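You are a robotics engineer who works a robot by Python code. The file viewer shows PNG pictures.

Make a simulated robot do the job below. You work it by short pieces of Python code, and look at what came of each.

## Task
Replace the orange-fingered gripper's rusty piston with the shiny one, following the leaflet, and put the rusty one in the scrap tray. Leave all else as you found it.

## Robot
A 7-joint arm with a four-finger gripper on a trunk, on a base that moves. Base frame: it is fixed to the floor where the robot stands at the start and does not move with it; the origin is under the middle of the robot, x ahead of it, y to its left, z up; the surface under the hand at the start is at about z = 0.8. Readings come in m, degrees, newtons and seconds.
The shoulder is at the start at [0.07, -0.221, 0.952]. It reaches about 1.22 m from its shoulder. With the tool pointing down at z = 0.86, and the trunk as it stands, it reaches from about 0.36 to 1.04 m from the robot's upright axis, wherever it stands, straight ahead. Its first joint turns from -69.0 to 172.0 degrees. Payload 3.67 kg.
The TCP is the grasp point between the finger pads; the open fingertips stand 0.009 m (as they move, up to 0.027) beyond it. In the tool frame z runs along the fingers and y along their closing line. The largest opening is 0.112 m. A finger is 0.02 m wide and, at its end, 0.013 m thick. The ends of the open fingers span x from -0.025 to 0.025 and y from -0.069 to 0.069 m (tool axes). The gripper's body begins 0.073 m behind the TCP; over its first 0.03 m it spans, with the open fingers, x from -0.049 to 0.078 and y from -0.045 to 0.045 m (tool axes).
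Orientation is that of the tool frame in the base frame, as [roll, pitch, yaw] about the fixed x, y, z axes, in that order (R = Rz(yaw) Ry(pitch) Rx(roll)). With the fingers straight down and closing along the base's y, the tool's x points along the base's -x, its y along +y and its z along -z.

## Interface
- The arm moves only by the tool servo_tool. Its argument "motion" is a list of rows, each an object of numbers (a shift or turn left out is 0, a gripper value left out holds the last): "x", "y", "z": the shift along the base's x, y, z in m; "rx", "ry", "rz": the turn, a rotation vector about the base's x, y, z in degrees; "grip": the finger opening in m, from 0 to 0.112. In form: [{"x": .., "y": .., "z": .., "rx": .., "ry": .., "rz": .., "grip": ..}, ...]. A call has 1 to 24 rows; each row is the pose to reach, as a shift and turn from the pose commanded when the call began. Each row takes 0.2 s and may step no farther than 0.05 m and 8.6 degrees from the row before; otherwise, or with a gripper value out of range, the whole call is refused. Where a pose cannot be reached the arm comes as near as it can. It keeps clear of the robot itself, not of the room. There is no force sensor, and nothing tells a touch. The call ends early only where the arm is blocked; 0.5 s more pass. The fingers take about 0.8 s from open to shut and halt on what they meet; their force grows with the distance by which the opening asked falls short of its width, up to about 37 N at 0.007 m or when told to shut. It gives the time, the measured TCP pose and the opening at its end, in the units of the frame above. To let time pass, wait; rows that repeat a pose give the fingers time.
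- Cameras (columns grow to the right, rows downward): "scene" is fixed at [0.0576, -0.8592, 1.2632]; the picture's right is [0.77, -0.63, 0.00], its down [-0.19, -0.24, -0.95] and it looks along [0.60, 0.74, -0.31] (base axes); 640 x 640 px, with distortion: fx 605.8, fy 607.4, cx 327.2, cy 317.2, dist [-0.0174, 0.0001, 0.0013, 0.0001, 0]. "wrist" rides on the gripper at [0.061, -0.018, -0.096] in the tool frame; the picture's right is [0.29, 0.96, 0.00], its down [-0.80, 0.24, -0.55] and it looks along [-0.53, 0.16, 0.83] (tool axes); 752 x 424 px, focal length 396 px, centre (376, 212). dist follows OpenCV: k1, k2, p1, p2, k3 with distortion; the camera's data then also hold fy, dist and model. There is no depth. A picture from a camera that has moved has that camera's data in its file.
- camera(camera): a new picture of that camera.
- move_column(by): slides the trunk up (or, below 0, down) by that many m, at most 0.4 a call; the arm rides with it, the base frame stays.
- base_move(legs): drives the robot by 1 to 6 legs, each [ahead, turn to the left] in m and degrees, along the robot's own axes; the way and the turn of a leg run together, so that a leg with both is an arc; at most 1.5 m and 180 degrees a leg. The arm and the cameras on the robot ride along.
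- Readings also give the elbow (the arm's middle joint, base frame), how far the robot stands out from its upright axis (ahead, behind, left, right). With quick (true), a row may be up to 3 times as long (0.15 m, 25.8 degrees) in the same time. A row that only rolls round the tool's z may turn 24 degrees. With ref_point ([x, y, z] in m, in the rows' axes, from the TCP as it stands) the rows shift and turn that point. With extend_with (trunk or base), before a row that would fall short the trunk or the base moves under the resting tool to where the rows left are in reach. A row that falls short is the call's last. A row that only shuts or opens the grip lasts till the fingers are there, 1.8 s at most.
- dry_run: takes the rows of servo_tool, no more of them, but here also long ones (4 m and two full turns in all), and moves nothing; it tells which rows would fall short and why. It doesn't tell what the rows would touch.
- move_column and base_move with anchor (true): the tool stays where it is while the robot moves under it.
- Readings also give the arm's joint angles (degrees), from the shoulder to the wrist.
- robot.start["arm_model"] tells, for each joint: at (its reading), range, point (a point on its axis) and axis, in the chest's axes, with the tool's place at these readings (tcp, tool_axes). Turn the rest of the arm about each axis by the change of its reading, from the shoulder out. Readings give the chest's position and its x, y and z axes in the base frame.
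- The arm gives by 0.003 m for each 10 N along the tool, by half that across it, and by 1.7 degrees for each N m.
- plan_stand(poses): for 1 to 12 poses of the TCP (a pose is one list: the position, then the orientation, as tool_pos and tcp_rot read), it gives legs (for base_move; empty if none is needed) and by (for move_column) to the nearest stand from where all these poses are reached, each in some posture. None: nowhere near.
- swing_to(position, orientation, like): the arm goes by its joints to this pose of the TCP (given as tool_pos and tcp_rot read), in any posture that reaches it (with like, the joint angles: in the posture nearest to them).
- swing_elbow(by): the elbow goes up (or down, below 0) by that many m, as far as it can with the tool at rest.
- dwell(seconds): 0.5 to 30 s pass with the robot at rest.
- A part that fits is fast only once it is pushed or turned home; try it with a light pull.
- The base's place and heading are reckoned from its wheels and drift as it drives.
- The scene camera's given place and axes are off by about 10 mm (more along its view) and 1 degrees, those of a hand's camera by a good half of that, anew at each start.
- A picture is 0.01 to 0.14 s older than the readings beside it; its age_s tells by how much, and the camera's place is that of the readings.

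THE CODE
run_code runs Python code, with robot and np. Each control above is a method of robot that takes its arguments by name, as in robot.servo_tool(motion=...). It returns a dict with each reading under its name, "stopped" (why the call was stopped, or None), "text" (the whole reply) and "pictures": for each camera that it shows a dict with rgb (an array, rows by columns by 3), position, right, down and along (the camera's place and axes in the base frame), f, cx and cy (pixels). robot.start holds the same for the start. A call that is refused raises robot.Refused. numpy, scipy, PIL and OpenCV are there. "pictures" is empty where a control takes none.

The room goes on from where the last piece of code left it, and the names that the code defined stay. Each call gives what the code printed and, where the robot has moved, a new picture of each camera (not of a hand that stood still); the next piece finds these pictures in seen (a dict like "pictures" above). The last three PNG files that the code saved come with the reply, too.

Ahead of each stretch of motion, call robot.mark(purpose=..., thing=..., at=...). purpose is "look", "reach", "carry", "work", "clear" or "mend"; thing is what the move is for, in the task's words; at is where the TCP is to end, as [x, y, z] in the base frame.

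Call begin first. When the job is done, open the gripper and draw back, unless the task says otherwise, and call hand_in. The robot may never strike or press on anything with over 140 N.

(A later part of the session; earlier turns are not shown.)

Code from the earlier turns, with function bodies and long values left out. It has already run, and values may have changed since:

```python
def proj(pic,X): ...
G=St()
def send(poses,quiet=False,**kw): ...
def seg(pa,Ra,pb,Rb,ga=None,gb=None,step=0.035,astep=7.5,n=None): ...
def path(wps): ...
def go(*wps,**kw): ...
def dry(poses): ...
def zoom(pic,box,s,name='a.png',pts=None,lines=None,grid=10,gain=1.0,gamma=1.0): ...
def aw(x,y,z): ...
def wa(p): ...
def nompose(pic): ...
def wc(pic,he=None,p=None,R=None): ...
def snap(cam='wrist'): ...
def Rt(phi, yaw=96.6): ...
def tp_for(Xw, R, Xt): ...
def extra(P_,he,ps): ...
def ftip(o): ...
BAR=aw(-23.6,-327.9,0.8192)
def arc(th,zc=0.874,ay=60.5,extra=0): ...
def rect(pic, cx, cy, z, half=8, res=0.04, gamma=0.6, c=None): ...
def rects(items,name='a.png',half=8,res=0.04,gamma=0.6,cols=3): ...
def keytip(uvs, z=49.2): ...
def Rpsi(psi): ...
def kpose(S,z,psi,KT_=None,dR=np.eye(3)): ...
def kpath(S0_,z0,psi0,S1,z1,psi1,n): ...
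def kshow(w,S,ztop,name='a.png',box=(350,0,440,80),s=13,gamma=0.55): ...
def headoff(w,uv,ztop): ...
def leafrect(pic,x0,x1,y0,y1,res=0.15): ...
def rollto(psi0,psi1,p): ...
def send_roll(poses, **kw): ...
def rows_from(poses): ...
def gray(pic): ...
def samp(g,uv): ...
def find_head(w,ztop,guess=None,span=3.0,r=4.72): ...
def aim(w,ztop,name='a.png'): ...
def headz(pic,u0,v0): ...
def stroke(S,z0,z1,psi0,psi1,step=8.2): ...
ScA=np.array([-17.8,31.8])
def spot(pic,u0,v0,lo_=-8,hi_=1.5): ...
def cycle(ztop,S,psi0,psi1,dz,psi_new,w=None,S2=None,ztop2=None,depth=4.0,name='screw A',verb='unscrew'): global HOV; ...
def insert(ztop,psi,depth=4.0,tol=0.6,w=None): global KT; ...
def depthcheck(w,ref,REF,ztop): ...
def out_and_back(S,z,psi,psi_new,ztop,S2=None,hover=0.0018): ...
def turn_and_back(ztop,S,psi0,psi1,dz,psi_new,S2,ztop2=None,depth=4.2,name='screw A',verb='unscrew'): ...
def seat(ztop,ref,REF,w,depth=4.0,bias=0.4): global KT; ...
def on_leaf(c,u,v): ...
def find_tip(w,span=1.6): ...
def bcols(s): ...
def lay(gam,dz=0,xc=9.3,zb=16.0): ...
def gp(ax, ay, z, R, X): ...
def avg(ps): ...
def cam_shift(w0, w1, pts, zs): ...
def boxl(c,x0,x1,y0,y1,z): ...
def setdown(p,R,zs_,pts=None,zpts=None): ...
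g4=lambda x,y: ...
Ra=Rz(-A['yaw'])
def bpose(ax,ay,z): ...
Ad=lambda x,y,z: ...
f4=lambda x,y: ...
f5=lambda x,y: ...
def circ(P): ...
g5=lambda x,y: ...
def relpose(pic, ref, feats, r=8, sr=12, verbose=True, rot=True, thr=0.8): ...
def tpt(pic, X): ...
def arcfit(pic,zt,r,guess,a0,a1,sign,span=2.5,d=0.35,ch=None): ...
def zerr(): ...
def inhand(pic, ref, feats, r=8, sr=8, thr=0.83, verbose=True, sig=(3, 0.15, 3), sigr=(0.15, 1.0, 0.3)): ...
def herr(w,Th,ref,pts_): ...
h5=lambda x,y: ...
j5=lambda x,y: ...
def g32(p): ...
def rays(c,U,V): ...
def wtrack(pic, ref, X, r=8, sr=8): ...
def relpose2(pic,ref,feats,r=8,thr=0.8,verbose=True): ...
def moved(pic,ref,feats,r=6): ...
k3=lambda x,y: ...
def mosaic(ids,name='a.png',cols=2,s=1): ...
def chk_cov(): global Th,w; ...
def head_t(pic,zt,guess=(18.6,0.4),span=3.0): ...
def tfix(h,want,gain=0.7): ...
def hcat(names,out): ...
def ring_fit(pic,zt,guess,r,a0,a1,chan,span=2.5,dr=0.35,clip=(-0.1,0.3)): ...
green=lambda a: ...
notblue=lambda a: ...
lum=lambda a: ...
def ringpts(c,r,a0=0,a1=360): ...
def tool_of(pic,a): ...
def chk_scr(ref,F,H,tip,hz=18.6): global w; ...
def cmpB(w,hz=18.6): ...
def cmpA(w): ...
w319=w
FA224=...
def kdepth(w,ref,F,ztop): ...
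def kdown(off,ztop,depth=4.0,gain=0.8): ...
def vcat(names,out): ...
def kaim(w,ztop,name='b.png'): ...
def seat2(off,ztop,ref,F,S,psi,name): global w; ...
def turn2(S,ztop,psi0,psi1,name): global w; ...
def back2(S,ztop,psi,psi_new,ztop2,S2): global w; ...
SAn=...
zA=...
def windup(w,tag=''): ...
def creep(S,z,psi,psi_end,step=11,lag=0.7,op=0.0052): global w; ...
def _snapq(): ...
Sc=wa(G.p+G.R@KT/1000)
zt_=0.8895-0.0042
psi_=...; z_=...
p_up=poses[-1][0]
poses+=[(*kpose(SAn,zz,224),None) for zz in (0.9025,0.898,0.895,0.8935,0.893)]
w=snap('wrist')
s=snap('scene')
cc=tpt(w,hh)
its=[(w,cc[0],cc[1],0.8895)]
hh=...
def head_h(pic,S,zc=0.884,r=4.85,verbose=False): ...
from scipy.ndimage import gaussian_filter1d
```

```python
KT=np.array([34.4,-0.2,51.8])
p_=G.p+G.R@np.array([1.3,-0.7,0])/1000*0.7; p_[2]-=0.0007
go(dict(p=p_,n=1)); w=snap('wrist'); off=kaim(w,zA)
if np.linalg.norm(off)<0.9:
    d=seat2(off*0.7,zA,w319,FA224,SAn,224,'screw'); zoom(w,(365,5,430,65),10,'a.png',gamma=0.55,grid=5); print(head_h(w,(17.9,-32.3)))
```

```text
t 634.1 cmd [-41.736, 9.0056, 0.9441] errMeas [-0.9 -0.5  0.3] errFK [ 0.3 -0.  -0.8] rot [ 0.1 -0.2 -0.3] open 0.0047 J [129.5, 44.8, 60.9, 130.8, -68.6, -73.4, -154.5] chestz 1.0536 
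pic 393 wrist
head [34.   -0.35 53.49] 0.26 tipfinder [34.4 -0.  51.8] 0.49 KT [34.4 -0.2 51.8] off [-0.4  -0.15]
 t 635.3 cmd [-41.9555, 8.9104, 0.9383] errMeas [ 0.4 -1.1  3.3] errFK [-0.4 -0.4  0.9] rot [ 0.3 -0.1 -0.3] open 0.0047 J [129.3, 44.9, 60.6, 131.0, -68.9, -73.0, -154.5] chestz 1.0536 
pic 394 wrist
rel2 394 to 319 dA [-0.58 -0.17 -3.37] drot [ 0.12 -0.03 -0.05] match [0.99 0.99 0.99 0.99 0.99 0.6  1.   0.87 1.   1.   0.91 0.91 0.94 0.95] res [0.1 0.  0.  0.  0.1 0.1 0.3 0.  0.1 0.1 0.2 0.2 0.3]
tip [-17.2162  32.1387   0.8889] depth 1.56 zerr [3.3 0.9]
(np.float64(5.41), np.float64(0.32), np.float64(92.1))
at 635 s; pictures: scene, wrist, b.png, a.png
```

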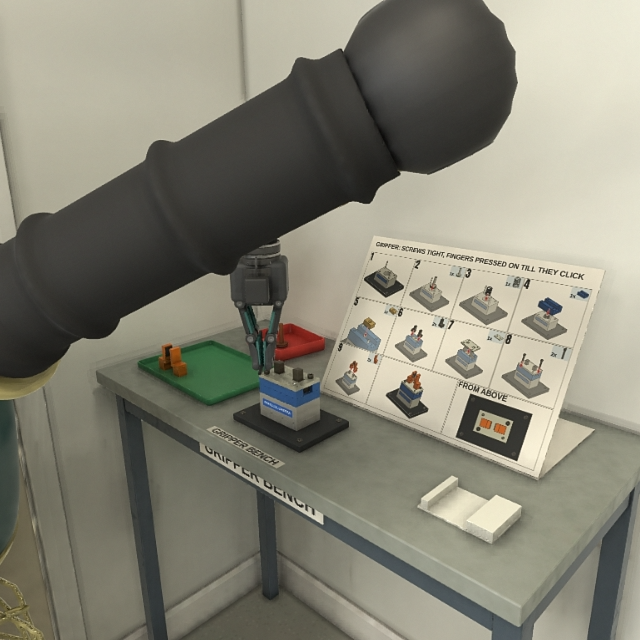

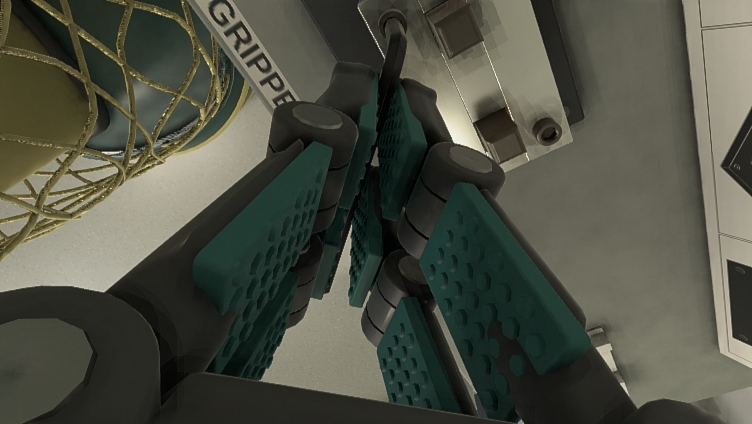

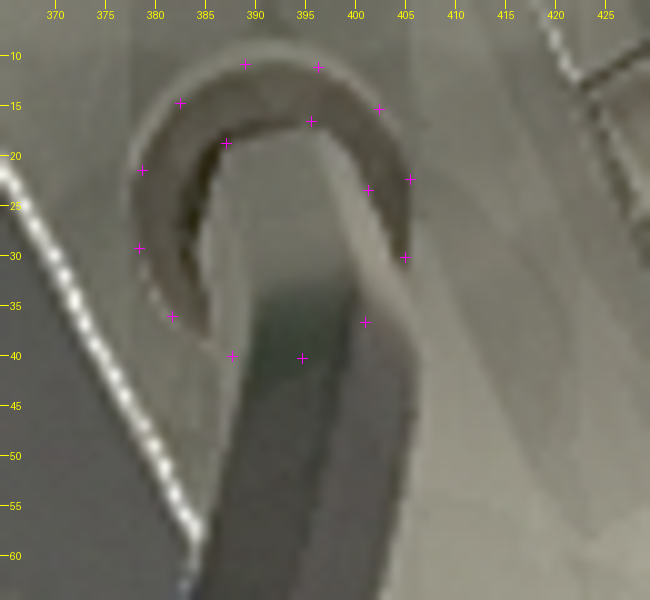

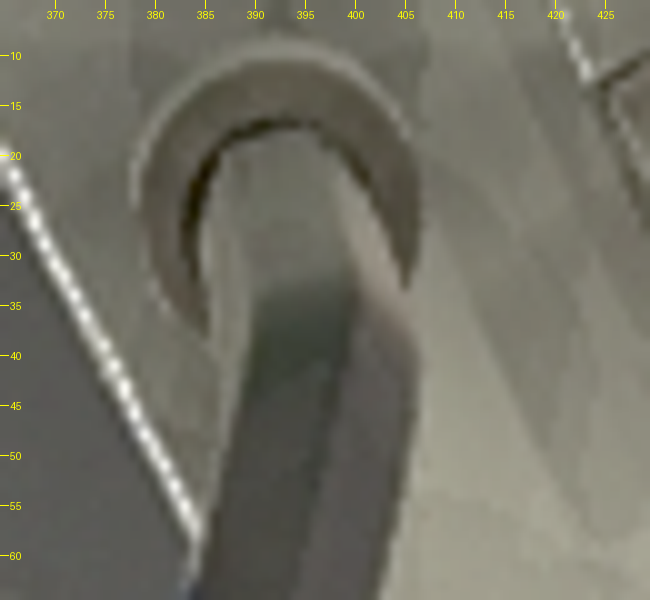

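```python
robot.mark(purpose='work',thing='screw: tighten with the hex key',at=kpose(ScA,zA-0.005,-108)[0].tolist())
w=stroke((-17.4,32.0),zA-0.0039,zA-0.0040,224,212,step=3)
d=kdepth(w,w319,FA224,zA); zoom(w,(365,5,430,65),10,'b.png',gamma=0.55,grid=5)
if d>2.8:
    w=stroke(ScA,zA-0.0040,zA-0.0049,212,-108); zA-=0.00092; y,o=windup(w); zoom(w,(365,5,430,65),10,'a.png',gamma=0.55,grid=5); print(find_head(w,zA,KT[:2],1.5))
    if y<0.35:
        robot.mark(purpose='reach',thing='screw with the hex key',at=kpose(SAn,zA-0.004,73)[0].tolist())
        w=out_and_back(ScA,zA-0.004,-107.5,73.5,zA,(-17.6,32.0),hover=0.002); off=kaim(w,zA); wA5=w
        s=snap('scene'); print(spot(s,266.3,370,-3,2)); zoom(w,(0,0,752,424),2,'c.png',grid=50)
```

```text
t 636.4 cmd [-46.4414, 14.0764, 0.9383] errMeas [-0.4 -0.9  0.5] errFK [-0.1  0.5  0.5] rot [0.2 0.  0.3] open 0.0047 J [130.2, 43.9, 59.8, 131.4, -68.3, -72.0, -142.5] chestz 1.0528 
pic 395 wrist
rel2 395 to 319 dA [-4.89  4.95 -4.88] drot [  0.11   0.11 -11.6 ] match [ 0.99  0.99  0.99  0.06  0.99  0.91  0.3   0.    0.11 -0.08  0.1  -0.12  0.78  0.5 ] res [0.1 0.  0.  0.  0.1]
tip [-17.3173  31.7929   0.8874] depth 3.14 zerr [0.5 0.5]
 t 645.2 cmd [-28.24, -0.9781, 0.9374] errMeas [2.1 0.3 0.5] errFK [-0.2  1.1  1.3] rot [ 0.1 -0.2 -0.2] open 0.0047 J [163.6, -4.4, 9.6, 129.4, 2.9, -33.5, 109.6] chestz 1.0504 
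pic 396 wrist
 yaw lag -0.2 -0.16 dp tool [ 0.9  0.7 -0.9] open 0.0047 key px [[0.1, -2.5], [6.0, 5.2], [0.8, -5.1], [0.1, -3.6]] [0.98 0.94 0.94 0.77]
(array([34.35  , -0.55  , 48.2628]), np.float64(0.2559169197158868))
 t 649.5 cmd [-8.0216, 65.0402, 0.9434] errMeas [ 0.7  0.9 -0.7] errFK [-0.2  0.3 -0.1] rot [-0.  -0.1 -0.2] open 0.0047 J [144.4, 25.3, 42.5, 125.4, -53.2, -54.2, -13.2] chestz 1.0536 
pic 397 wrist
head [34.6 -0.3 53.6] 0.25 tipfinder [34.4 -0.6 51.8] 0.5 KT [34.4 -0.2 51.8] off [ 0.2 -0.1]
pic 398 scene
(np.float64(369.96), [30, 32, 40, 20, 54, 56])
at 649 s; pictures: scene, wrist, a.png, b.png, c.png
```

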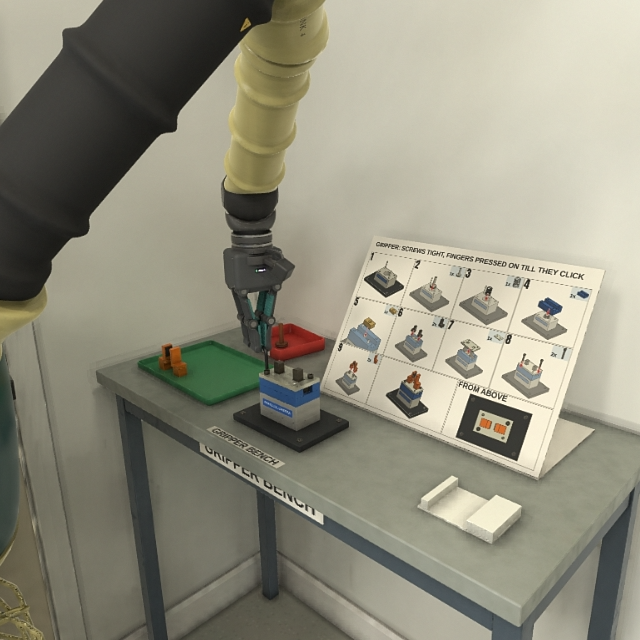

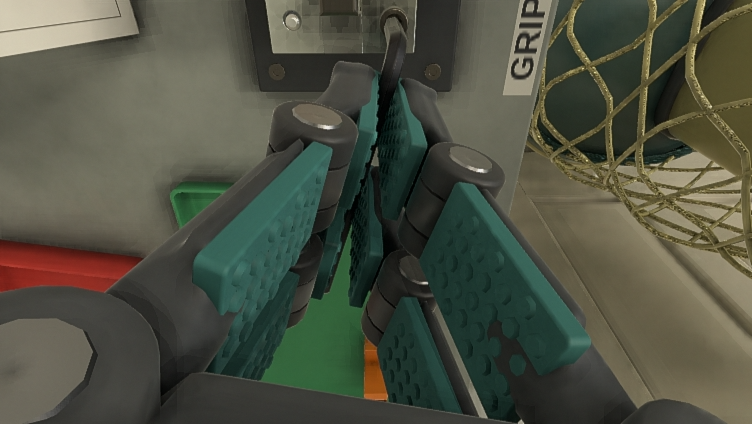

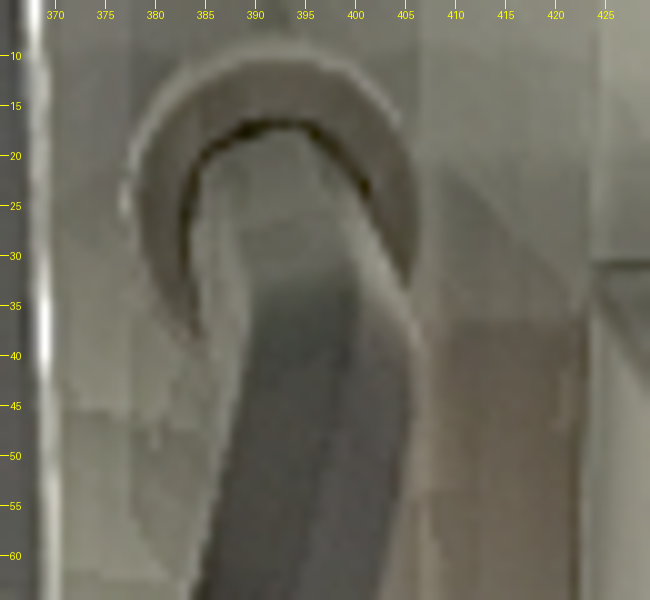

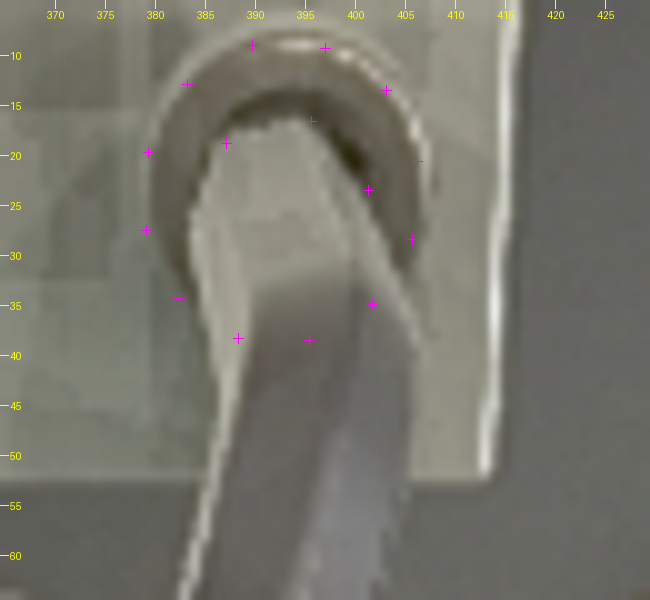

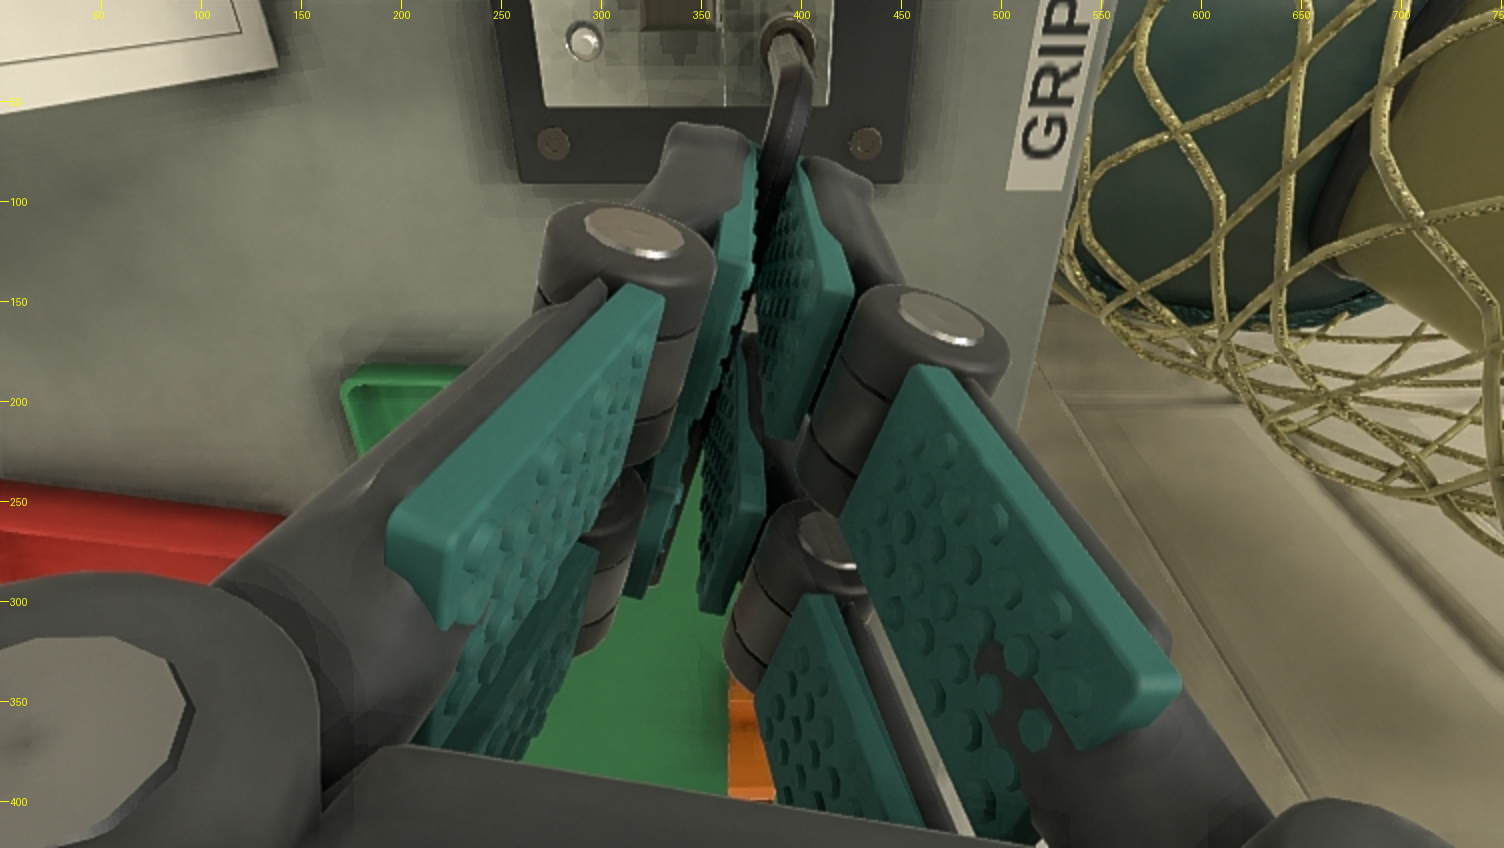

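```python
KT=np.array([34.4,-0.6,51.8])
FA73=[((276,71),0.812),((432,71),0.812),((291,20),0.886),((272,52),0.884),((503,93),0.8006),((522,68),0.8006),((525,42),0.8006),((137,33),0.803),((119,16),0.806),((175,192),0.812),((260,90),0.812),((450,90),0.812)]
d=seat2((0.2,0.45),zA,wA5,FA73,(-17.6,32.0),73.5,'screw')
ScA2=wa(G.p+G.R@KT/1000)[:2]; print(ScA2)
robot.mark(purpose='work',thing='screw: tighten with the hex key',at=kpose(ScA,zA-0.004,-60)[0].tolist())
ScA2=0.5*(ScA2+np.array(ScA))
send(kpath(ScA2,zA-0.004,73.5,ScA2,zA-0.004,62,3),quiet=True); w=_snapq(); windup(w,'psi 62'); d=kdepth(w,wA5,FA73,zA); psi_=62
if d>2.6:
    psi_=creep(ScA2,zA-0.0041,psi_,-46,step=12,lag=1.45,op=0.0058)
print(psi_); zoom(w,(300,0,440,320),3,'b.png',gamma=0.55,grid=20)
s=snap('scene'); print(spot(s,266.3,370,-3,2))
```

```text
t 650.7 cmd [-8.4123, 64.989, 0.9374] errMeas [-0.5  0.5 -0.1] errFK [-0.3  0.7 -0.1] rot [-0.1 -0.2 -0.1] open 0.0047 J [144.2, 24.9, 42.1, 125.7, -53.8, -53.4, -12.8] chestz 1.0536 
pic 399 wrist
rel2 399 to 397 dA [-0.88  0.04 -5.96] drot [-0.1  -0.15  0.09] match [0.76 0.77 0.96 0.99 1.   0.98 0.97 0.99 0.95 0.94 0.99 0.99] res [0.  0.1 0.  0.1 0.1 0.  0.1 0.1 0.  0.1]
tip [-17.8499  32.1826   0.8854] depth 4.16 zerr [-0.1 -0.1]
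[-17.6071  31.8352]
psi 62 yaw lag 0.0 0.17 dp tool [0.2 0.4 0.3] open 0.0047 key px [[0.0, -2.0], [-1.2, -4.4], [0.8, -5.4], [-0.1, -1.8]] [0.96 0.84 0.84 0.73]
rel2 400 to 397 dA [ 5.39 -2.42 -6.03] drot [  0.04   0.19 -11.17] match [0.52 0.84 0.95 0.99 0.99 0.98 0.99 0.98 0.9  0.02 0.34 0.98] res [0.1 0.  0.1 0.1 0.1 0.1 0.1 0.2 0.1]
tip [-18.1698  32.3033   0.8853] depth 4.25 zerr [-0.5 -0.1]
psi 50 yaw lag -0.2 0.01 dp tool [-0.3  0.4 -0.8] open 0.0047 key px [[0.3, -2.2], [-1.4, -6.0], [1.0, -6.0], [-0.2, -2.4]] [0.93 0.59 0.85 0.76]
psi 38 yaw lag 0.2 0.25 dp tool [-0.2  0.4  0.2] open 0.0047 key px [[0.3, -2.5], [6.0, 6.0], [0.7, -5.4], [-0.0, -2.7]] [0.93 0.74 0.77 0.79]
psi 26 yaw lag 0.2 0.29 dp tool [0.  0.  0.2] open 0.0047 key px [[0.3, -3.7], [6.0, 6.0], [1.0, -5.0], [-0.8, -0.3]] [0.95 0.62 0.93 0.81]
psi 14 yaw lag 0.3 0.29 dp tool [-0.2  0.  -0.1] open 0.0052 key px [[0.2, -4.2], [6.0, 1.8], [1.1, -4.9], [-0.8, 0.1]] [0.97 0.5  0.95 0.82]
psi 2 yaw lag 0.6 0.63 dp tool [-0.   0.3 -0.4] open 0.0052 key px [[0.1, -4.5], [6.0, 3.3], [1.2, -5.2], [-0.9, -0.4]] [0.97 0.81 0.91 0.83]
psi -10 yaw lag 0.6 0.7 dp tool [0.1 0.3 0.2] open 0.0052 key px [[0.1, -5.1], [5.2, 6.0], [1.4, -4.6], [-0.9, -0.4]] [0.97 0.94 0.89 0.83]
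psi -22 yaw lag 0.7 0.68 dp tool [0.4 0.2 0.1] open 0.0052 key px [[-0.3, -5.1], [6.0, 2.3], [2.5, -6.0], [-0.0, -3.3]] [0.94 0.92 0.75 0.82]
psi -34 yaw lag 1.1 1.15 dp tool [0.1 0.5 0.3] open 0.0052 key px [[-0.6, -3.6], [6.0, 1.2], [1.9, -5.0], [0.2, -3.5]] [0.96 0.93 0.92 0.8 ]
psi -46 yaw lag 1.1 1.12 dp tool [ 0.8  0.7 -0. ] open 0.0052 key px [[-0.7, -3.7], [6.0, -2.3], [2.1, -4.8], [0.2, -3.5]] [0.97 0.85 0.92 0.79]
-46
pic 410 scene
(np.float64(369.76), [31, 30, 31, 29, 44, 54])
at 659 s; pictures: scene, wrist, b.png
```

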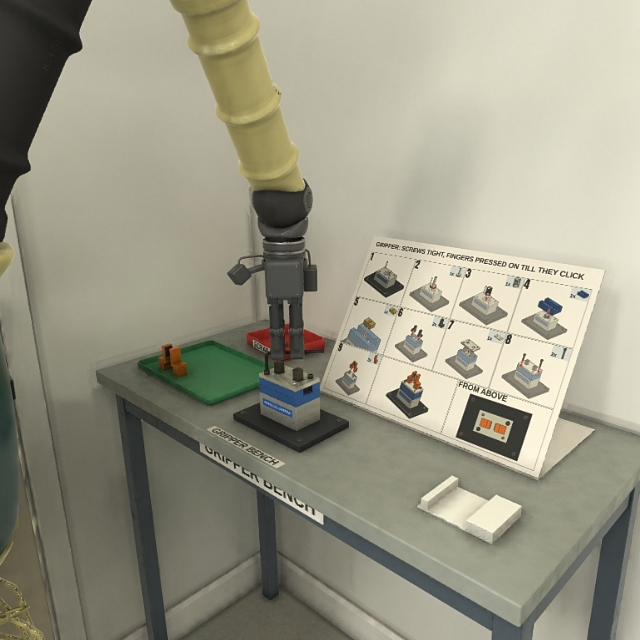

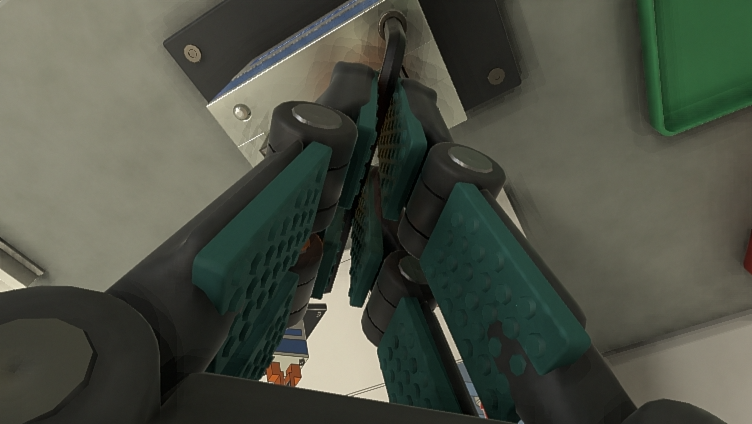

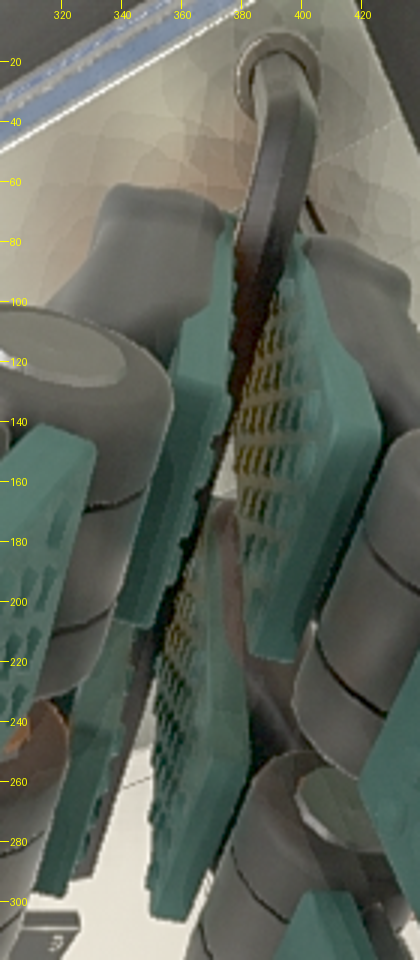

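```python
psi_=creep(ScA2,zA-0.0041,psi_,-54,step=8,lag=1.45,op=0.0058)
robot.mark(purpose='clear',thing='screw: slacken and lift out the hex key',at=kpose(ScA2,0.912,-42)[0].tolist())
z_=zA-0.0041
for pn,dz_ in ((-50.5,0.001),(-48,0.0015),(-45.5,0.0015),(-43,0.0012)):
    send(kpath(ScA2,z_,psi_,ScA2,z_+dz_,pn,1),quiet=True); psi_=pn; z_+=dz_; w=_snapq(); y,o=windup(w,f'psi {pn} z {z_:.4f}')
    if y<-1.3: break
zoom(w,(300,0,440,320),3,'b.png',gamma=0.55,grid=20); print(zerr())
```

```text
psi -54 yaw lag 1.3 1.37 dp tool [0.2 0.5 0.1] open 0.0056 key px [[-0.7, -3.9], [4.0, 6.0], [2.2, -4.7], [-0.0, -3.2]] [0.97 0.82 0.91 0.78]
psi -50.5 z 0.8865 yaw lag -0.5 -0.51 dp tool [ 0.  -0.4  1. ] open 0.005 key px [[0.3, -3.7], [4.7, 6.0], [0.9, -5.1], [-0.0, -3.3]] [0.97 0.74 0.91 0.79]
psi -48 z 0.8880 yaw lag -0.2 -0.22 dp tool [-0.3 -0.  -1. ] open 0.005 key px [[0.3, -2.9], [5.4, 6.0], [0.5, -5.5], [-0.1, -3.4]] [0.96 0.54 0.88 0.79]
psi -45.5 z 0.8895 yaw lag -0.2 -0.22 dp tool [ 0.1  0.  -1.2] open 0.005 key px [[0.4, -2.9], [6.0, -5.4], [0.5, -4.6], [-0.1, -3.4]] [0.96 0.56 0.88 0.79]
psi -43 z 0.8907 yaw lag -0.1 -0.17 dp tool [ 0.1  0.3 -1. ] open 0.005 key px [[0.4, -3.0], [6.0, -2.7], [0.5, -4.6], [0.1, -3.6]] [0.95 0.64 0.88 0.79]
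(np.float64(1.1311111111114158), np.float64(0.8203449910483274))
at 662 s; pictures: scene, wrist, b.png
```

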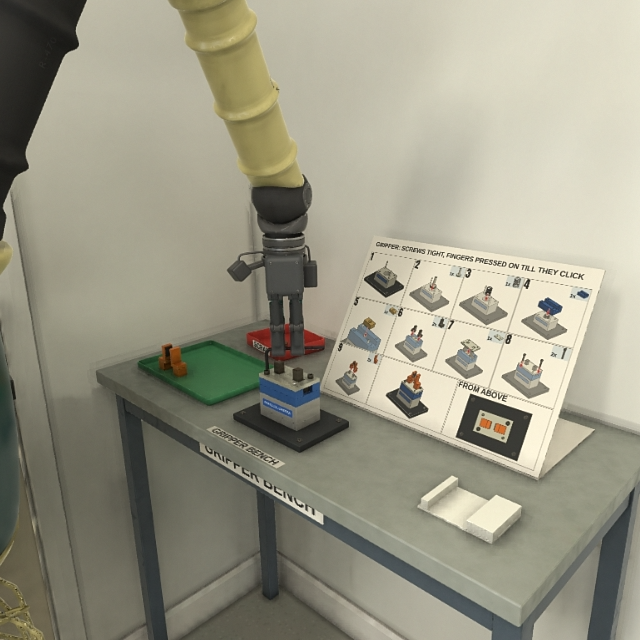

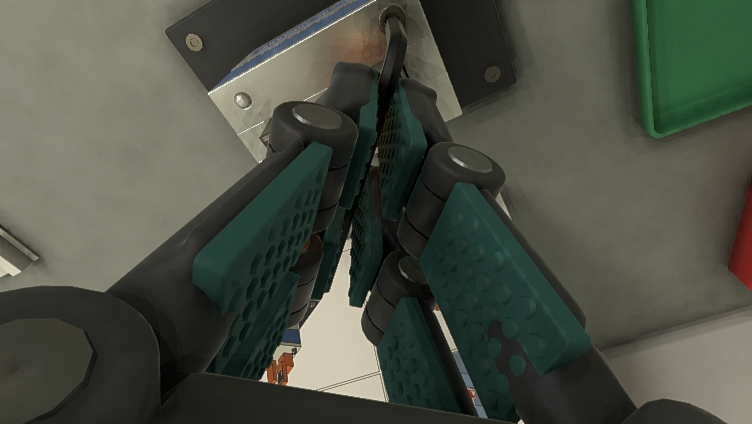

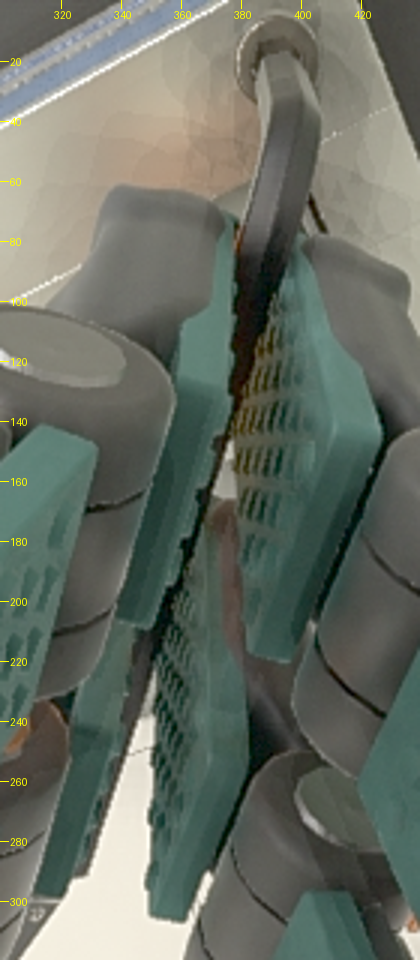

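```python
def lay2(gam,dz=0,xc=9.3,zb=18.6,ay=-327.5):
    g=np.radians(gam); return tp_for(aw(xc-32.9*np.sin(g)+2.5*np.cos(g),ay,0.8167+(32.9*np.cos(g)+2.5*np.sin(g)+dz)/1000),Rt(30),[0,0,zb])
robot.mark(purpose='carry',thing='hex key back to its rest',at=lay2(90,-0.5).tolist())
p0=G.p.copy()
wps=[dict(p=p0+Ad(0,0,22),n=2),dict(p=aw(-15,-130,0.968),R=Rpsi(40)),dict(p=aw(-22,-260,0.94),R=Rpsi(90)),dict(p=lay2(30,30),R=Rt(30)),dict(p=lay2(30,12),step=0.01),dict(p=lay2(30,3.5),step=0.005)]
ps_=path(wps); print(len(ps_)); r_=dry(ps_[:24])
if 'every row' in r_['text']:
    send(ps_); w=snap('wrist'); s=snap('scene'); mosaic([w['id'],105],'a.png',s=1.2)
    zoom(s,(410,430,540,550),6,'t1.png'); zoom(G.pics[106],(410,430,540,550),6,'t2.png'); hcat(['t1.png','t2.png'],'b.png')
    print(spot(s,266.3,370,-3,2),spot(s,310,374,-3,2))
```

```text
29
every row is in reach
 t 669.9 cmd [-14.2849, -327.5, 0.8661] errMeas [1.4 0.8 1.5] errFK [0.2 2.3 2.8] rot [-0.1  0.  -0.2] open 0.005 J [160.3, 93.7, 22.8, 131.0, -107.6, -69.7, -54.4] chestz 1.0504 
pic 416 wrist
pic 417 scene
(np.float64(370.14), [64, 68, 80, 38, 61, 55]) (np.float64(374.16), [113, 115, 101, 29, 62, 57])
at 670 s; pictures: scene, wrist, a.png, b.png
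```

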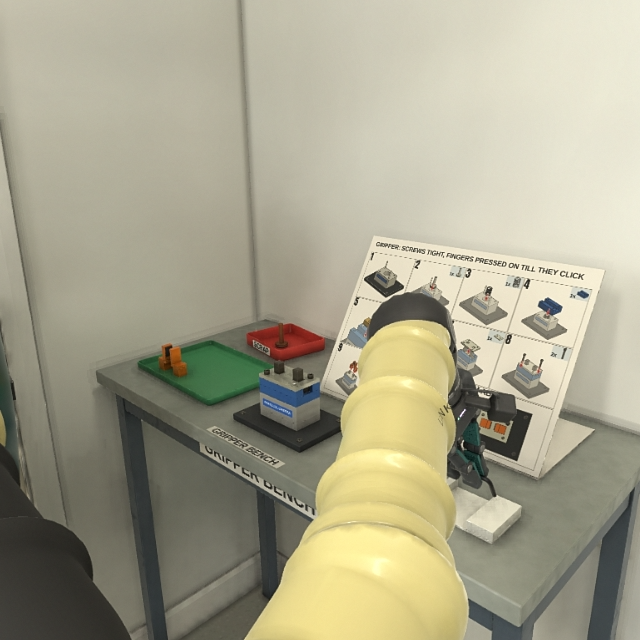

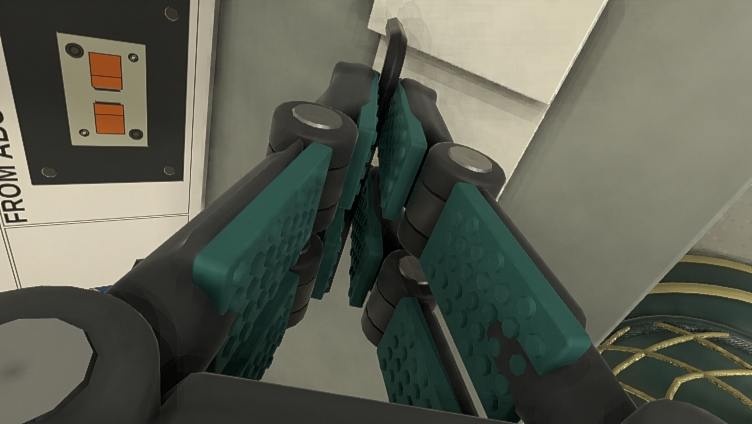

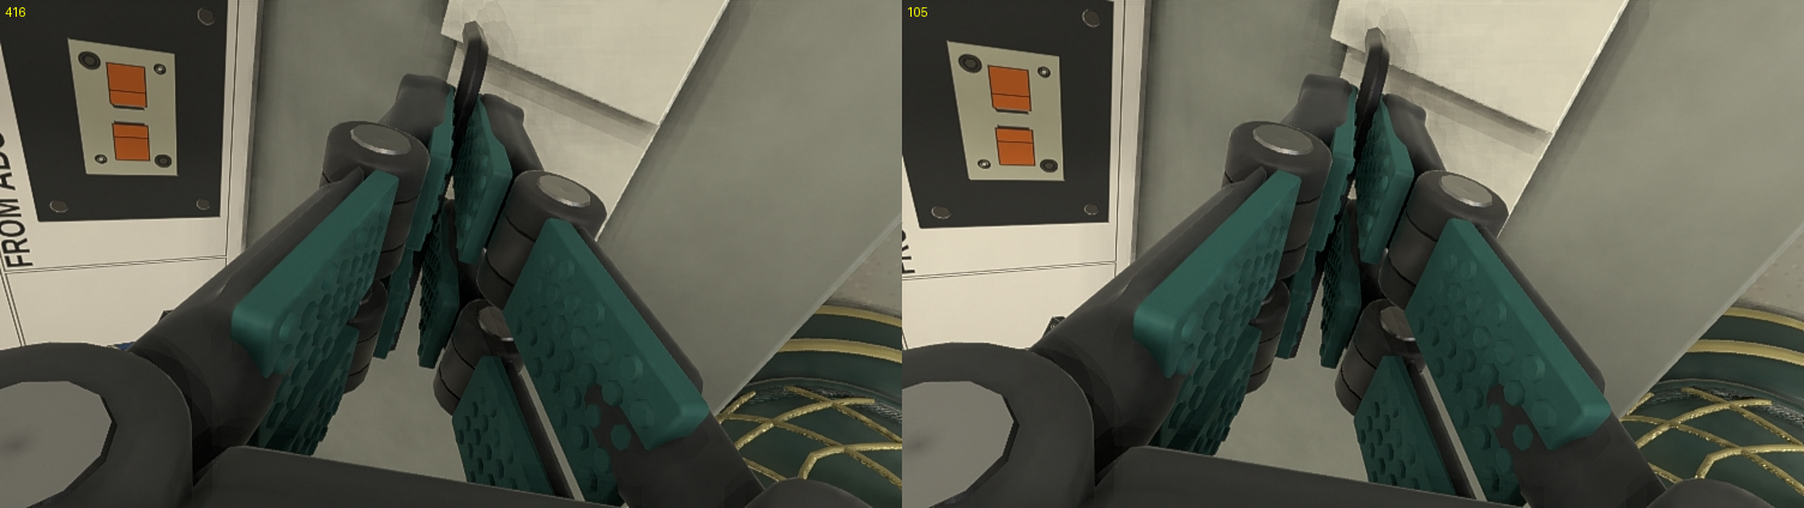

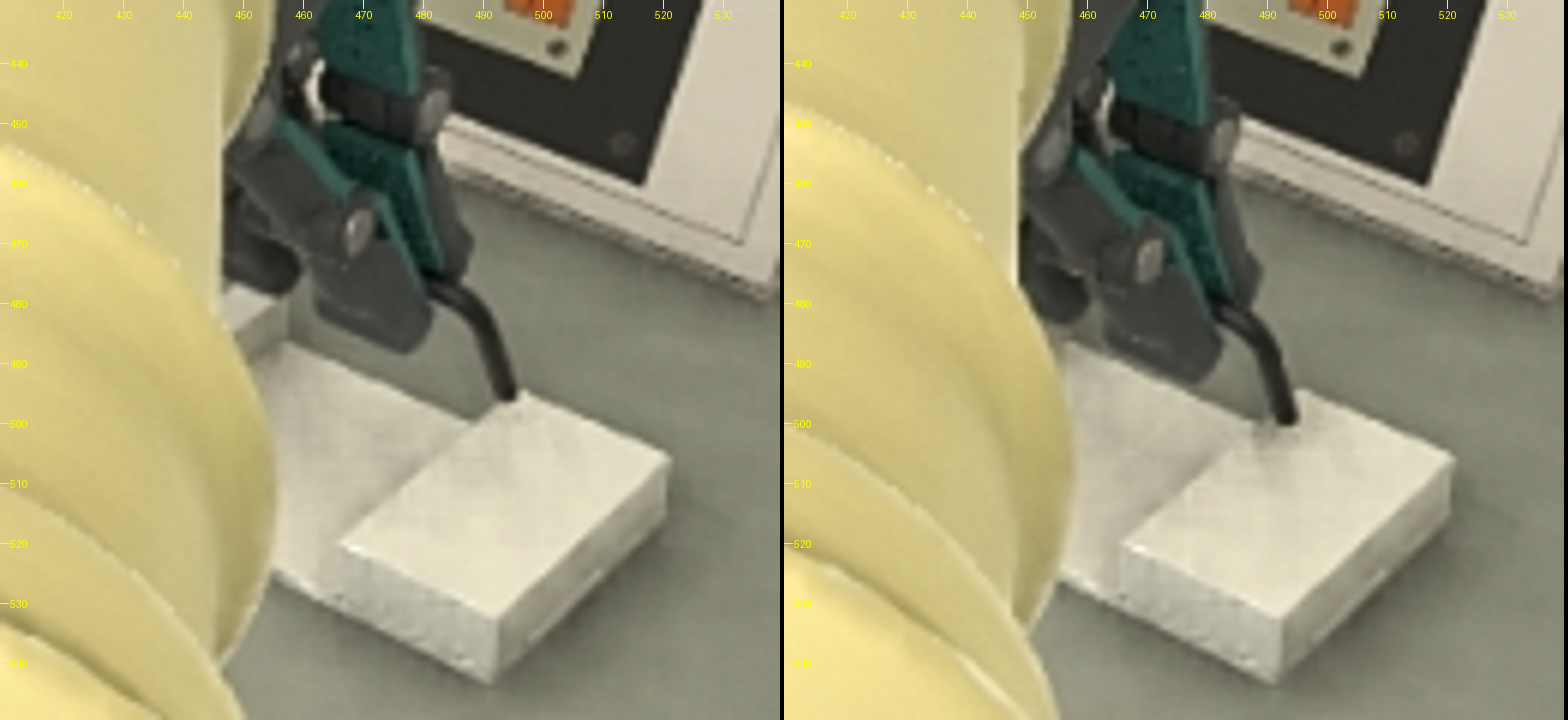

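```python
r105=G.pics[105]
F105=[((359,30),0.8167),((540,112),0.8167),((157,175),0.818),((173,184),0.81),((32,177),0.86),((122,138),0.83),((56,52),0.852),((118,60),0.832),((158,15),0.818),((177,220),0.808)]
relpose2(w,r105,F105)
print(wa(nompose(r105)[0]),wa(lay(30,2.5)),wa(lay2(30,3.5)))
```

```text
rel2 416 to 105 dA [0.08 1.25 6.  ] drot [ 0.18 -0.39 -0.16] match [0.99 0.97 0.85 0.98 0.92 0.99 0.98 0.97 0.94 0.68] res [0.1 0.  0.2 0.1 0.8 0.  0.1 0.1 0. ]
[ -13.3286 -327.8393    0.8627] [ -12.9849 -327.9       0.8628] [ -14.2849 -327.5       0.8661]
at 670 s; pictures: none, as the robot has not moved
```

```python
robot.mark(purpose='work',thing='hex key: lay it flat on its rest',at=lay2(90,-0.5).tolist())
o_=Ad(-0.7,-0.6,-1.2)
ps=[lay2(30,1.5)+o_,lay2(30,0)+o_]+[lay2(g_,-0.8)+o_ for g_ in np.linspace(33,72,8)]
send([(q,Rt(30),None) for q in ps])
w=snap('wrist'); r107=G.pics[107]
F107=[((293,17),0.8167),((485,103),0.8167),((110,172),0.818),((125,182),0.81),((70,132),0.83),((57,48),0.832),((129,217),0.808),((83,270),0.818)]
relpose2(w,r107,F107); print(wa(nompose(r107)[0]),wa(lay(72,-0.8)),wa(G.p))
mosaic([w['id'],107],'a.png',s=1.2)
```

```text
t 672.3 cmd [-31.2172, -328.1, 0.8434] errMeas [1.1 0.9 1.8] errFK [0.3 1.5 4.5] rot [-0.1 -0.1 -0.3] open 0.006 J [148.6, 96.6, 32.8, 132.7, -110.2, -69.6, -54.9] chestz 1.0494 
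pic 418 wrist
rel2 418 to 107 dA [-1.06  0.76  1.03] drot [ 0.2  -0.02 -0.2 ] match [0.98 0.94 0.93 0.98 0.99 0.97 0.91 0.98] res [0.3 0.2 0.1 0.2 0.1 0.1 0.  0.2]
[ -29.643  -327.1417    0.8449] [ -29.2172 -327.9       0.8423] [ -31.2172 -328.1       0.8434]
at 672 s; pictures: scene, wrist, a.png
```

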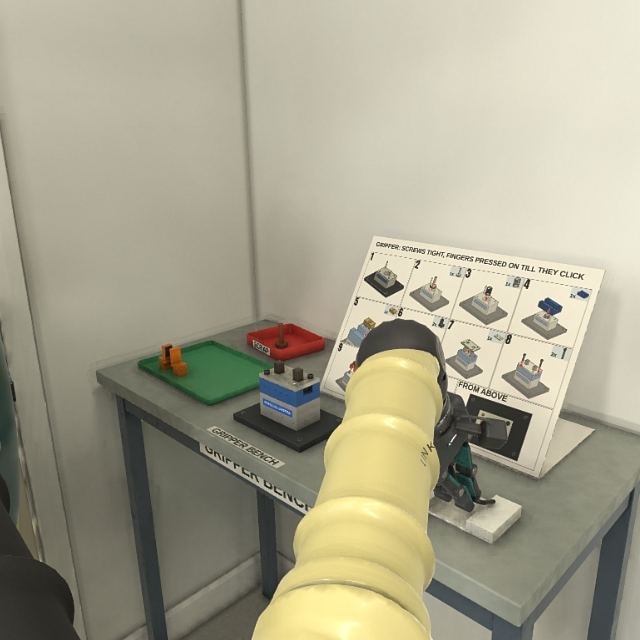

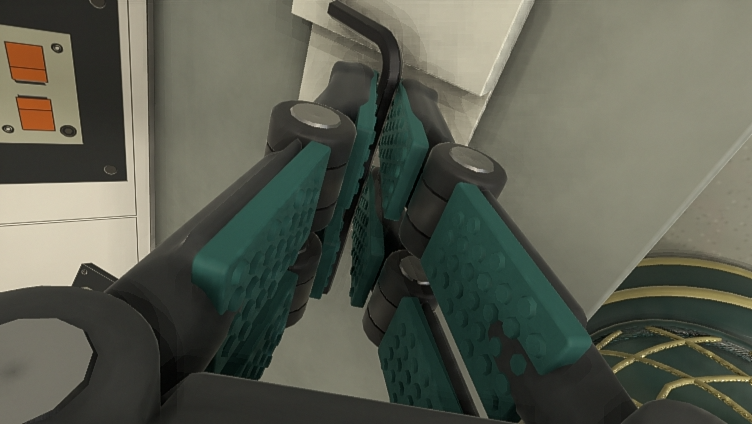

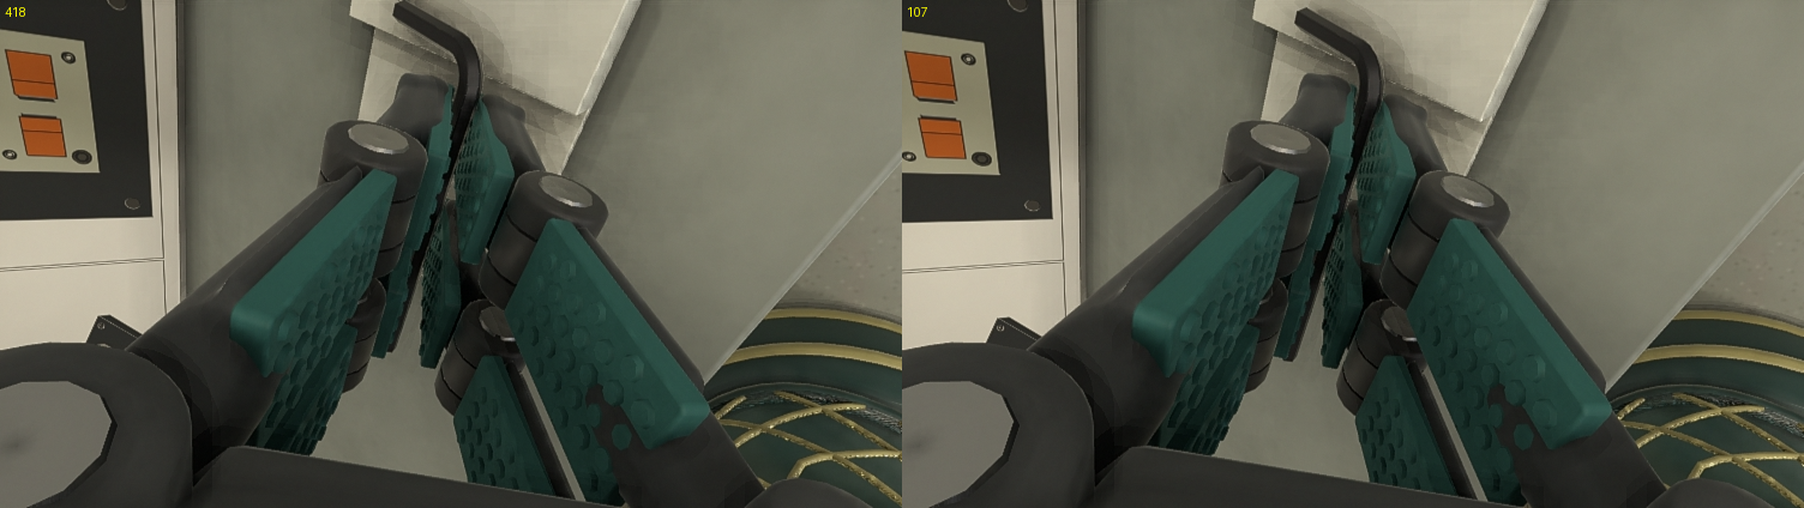

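```python
o_=Ad(-0.3,-0.5,-0.6)
ps=[lay2(g_,-0.5)+o_ for g_ in (76,80,84,87,90)]
send([(q,Rt(30),None) for q in ps])
w=snap('wrist'); r109=G.pics[109]
F109=[((264,12),0.8167),((468,102),0.8167),((82,176),0.818),((102,187),0.81),((36,136),0.83),((20,49),0.832),((113,222),0.808),((60,275),0.818)]
relpose2(w,r109,F109)
mosaic([w['id'],109],'a.png',s=1.2)
```

```text
t 673.5 cmd [-33.2, -328.0, 0.8342] errMeas [-0.   1.5  1.8] errFK [-0.6  2.   4.2] rot [ 0.   0.  -0.2] open 0.0055 J [148.1, 97.2, 32.3, 132.9, -111.0, -69.2, -55.0] chestz 1.0494 
pic 419 wrist
rel2 419 to 109 dA [-1.84  1.26  2.79] drot [ 0.17 -0.16 -0.22] match [0.99 0.93 0.96 0.97 1.   0.97 0.82 0.97] res [0.2 0.2 0.  0.2 0.1 0.1 0.1 0.6]
at 674 s; pictures: scene, wrist, a.png
```

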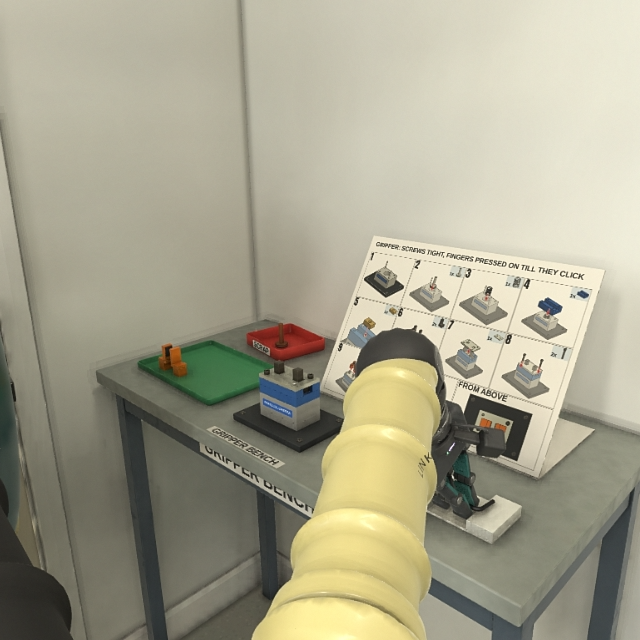

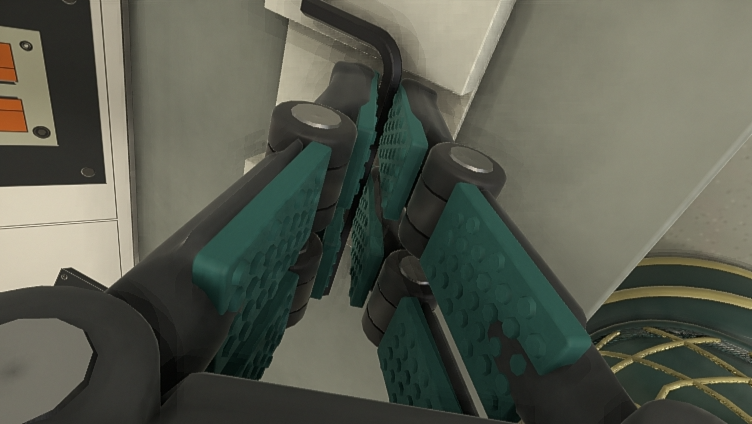

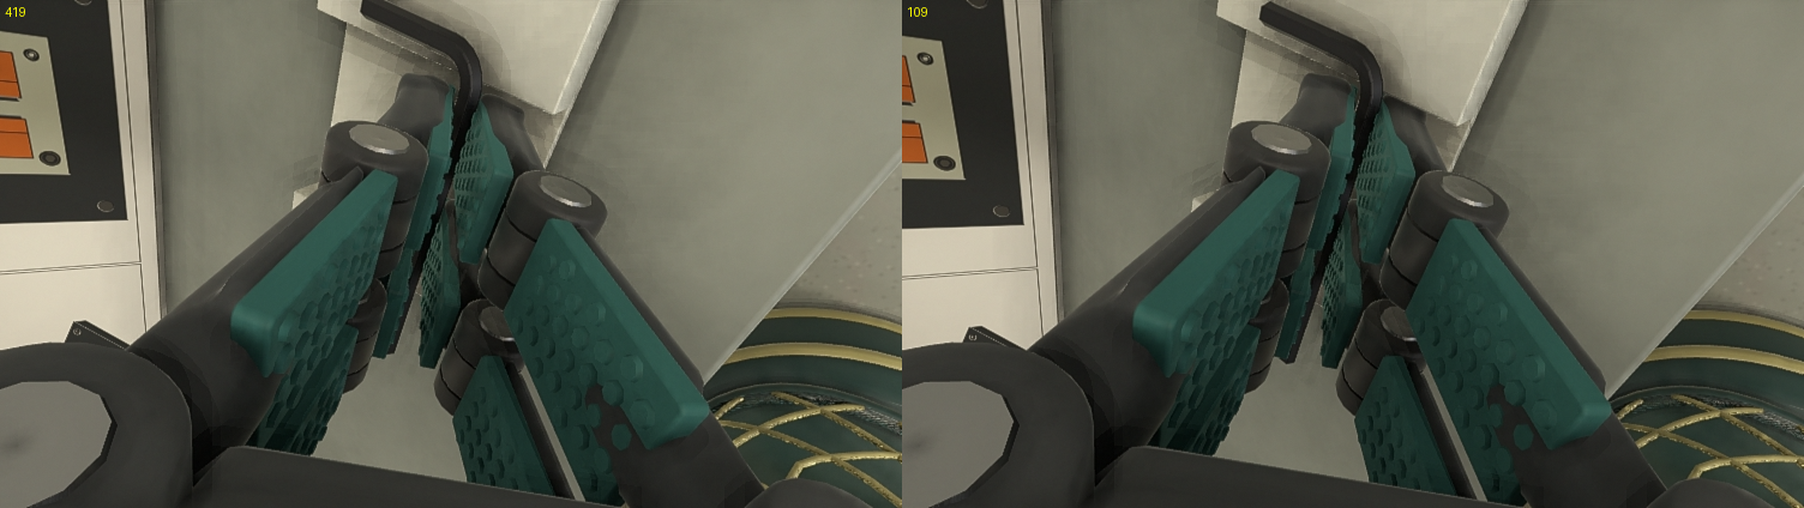

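```python
robot.mark(purpose='clear',thing='hex key',at=tp_for(BAR,Rt(30),[0,0,42]).tolist())
go(dict(g=0.012,n=1),quiet=True)
go(dict(p=tp_for(BAR,Rt(30),[0,0,27]),n=2),dict(p=tp_for(BAR,Rt(30),[0,0,42]),n=2))
w=snap('wrist'); mosaic([w['id'],110],'a.png',s=1.2)
ids=[i for i in range(3,25) if G.pics[i]['rgb'].shape[0]==424]
for i in ids: print(i,wa(nompose(G.pics[i])[0]).round(4))
for k in range(0,18):
    p_,R_,g_,r_=G.log[k]; print(k,r_['t'],wa(p_).round(4),g_,r_['opening'],(Ra@(np.array(r_['tool_pos'])-p_)*1000).round(1))
mosaic([6,7,9,12,14,18,19,20,22,23],'b.png')
```

```text
t 676.0 cmd [-44.6, -327.9, 0.8556] errMeas [0.5 2.3 0.6] errFK [-1.   2.6  4.1] rot [ 0.1  0.  -0.2] open 0.012 J [148.9, 99.3, 35.5, 134.2, -109.1, -73.1, -56.3] chestz 1.0494 
pic 420 wrist
4 [ 9.6477 19.1049  0.9997]
5 [ 1.5901 35.585   0.9601]
6 [-0.1601 35.9239  0.919 ]
7 [-0.368  35.9583  0.9188]
9 [-0.0082 35.3938  0.9313]
11 [-12.2068 365.4293   0.8421]
12 [-12.8479 365.6619   0.8347]
14 [-12.4066 365.6645   0.8344]
15 [-11.6352 366.1732   0.8951]
16 [ -1.3326 -37.407    0.9715]
17 [ -1.3326 -37.407    0.9715]
18 [ -1.0799 -35.3428   0.9199]
19 [ -1.1322 -36.0621   0.9195]
20 [ -0.0135 -34.2947   0.945 ]
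22 [-12.3077 289.1065   0.8368]
23 [-11.7364 288.6103   0.8344]
24 [-0.3929 -8.6201  0.9268]
0 2.5 [  42.9318 -209.4137    1.03  ] 0.112 0.1121 [2.2 3.  4.9]
1 10.8 [ 9.8128 19.0172  1.    ] 0.112 0.1121 [-0.1 -0.5 -0.9]
2 12.6 [ 1.7831 36.0033  0.96  ] 0.112 0.1121 [-0.7 -1.4  0.4]
3 13.9 [ 0.    35.85   0.919] 0.04 0.0395 [-0.9  0.2 -0.2]
4 14.7 [ 0.    35.85   0.919] 0.0 0.0193 [-0.8  0.2 -0.7]
5 15.9 [ 0.    35.85   0.931] 0.0 0.0193 [ 0.1 -1.3  0.4]
6 19.2 [-12.     365.85     0.8425] 0.0 0.0193 [-1.  -0.5 -1. ]
7 20.0 [-12.     365.85     0.8325] 0.0 0.0193 [-0.9 -0.3  2. ]
8 20.7 [-12.    365.85    0.835] 0.036 0.0367 [-1.2 -0.3 -1.6]
9 21.8 [-12.    365.85    0.895] 0.036 0.0367 [ 0.6  0.9 -0.1]
10 24.5 [ -0.3   -34.15    0.972] 0.04 0.0402 [-0.7 -3.5  0. ]
11 26.2 [  0.    -34.15    0.919] 0.04 0.0402 [-1.6 -2.1  0.7]
12 26.9 [  0.    -34.15    0.919] 0.0 0.0192 [-1.5 -2.5  0.4]
13 28.6 [  0.    -34.15    0.945] 0.0 0.0192 [ 0.3 -1.   0.7]
14 32.4 [-12.     288.85     0.8345] 0.0 0.0192 [-0.5  0.1  2.1]
15 33.1 [-12.     288.85     0.8345] 0.036 0.0357 [ 0.5 -0.6 -0.8]
16 34.2 [-12.   288.85   0.89] 0.036 0.0352 [-2.3 -0.1 -1. ]
17 36.8 [ 0.   -9.15  0.93] 0.1 0.0996 [-0.5 -0.  -3.3]
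at 676 s; pictures: scene, wrist, a.png
```

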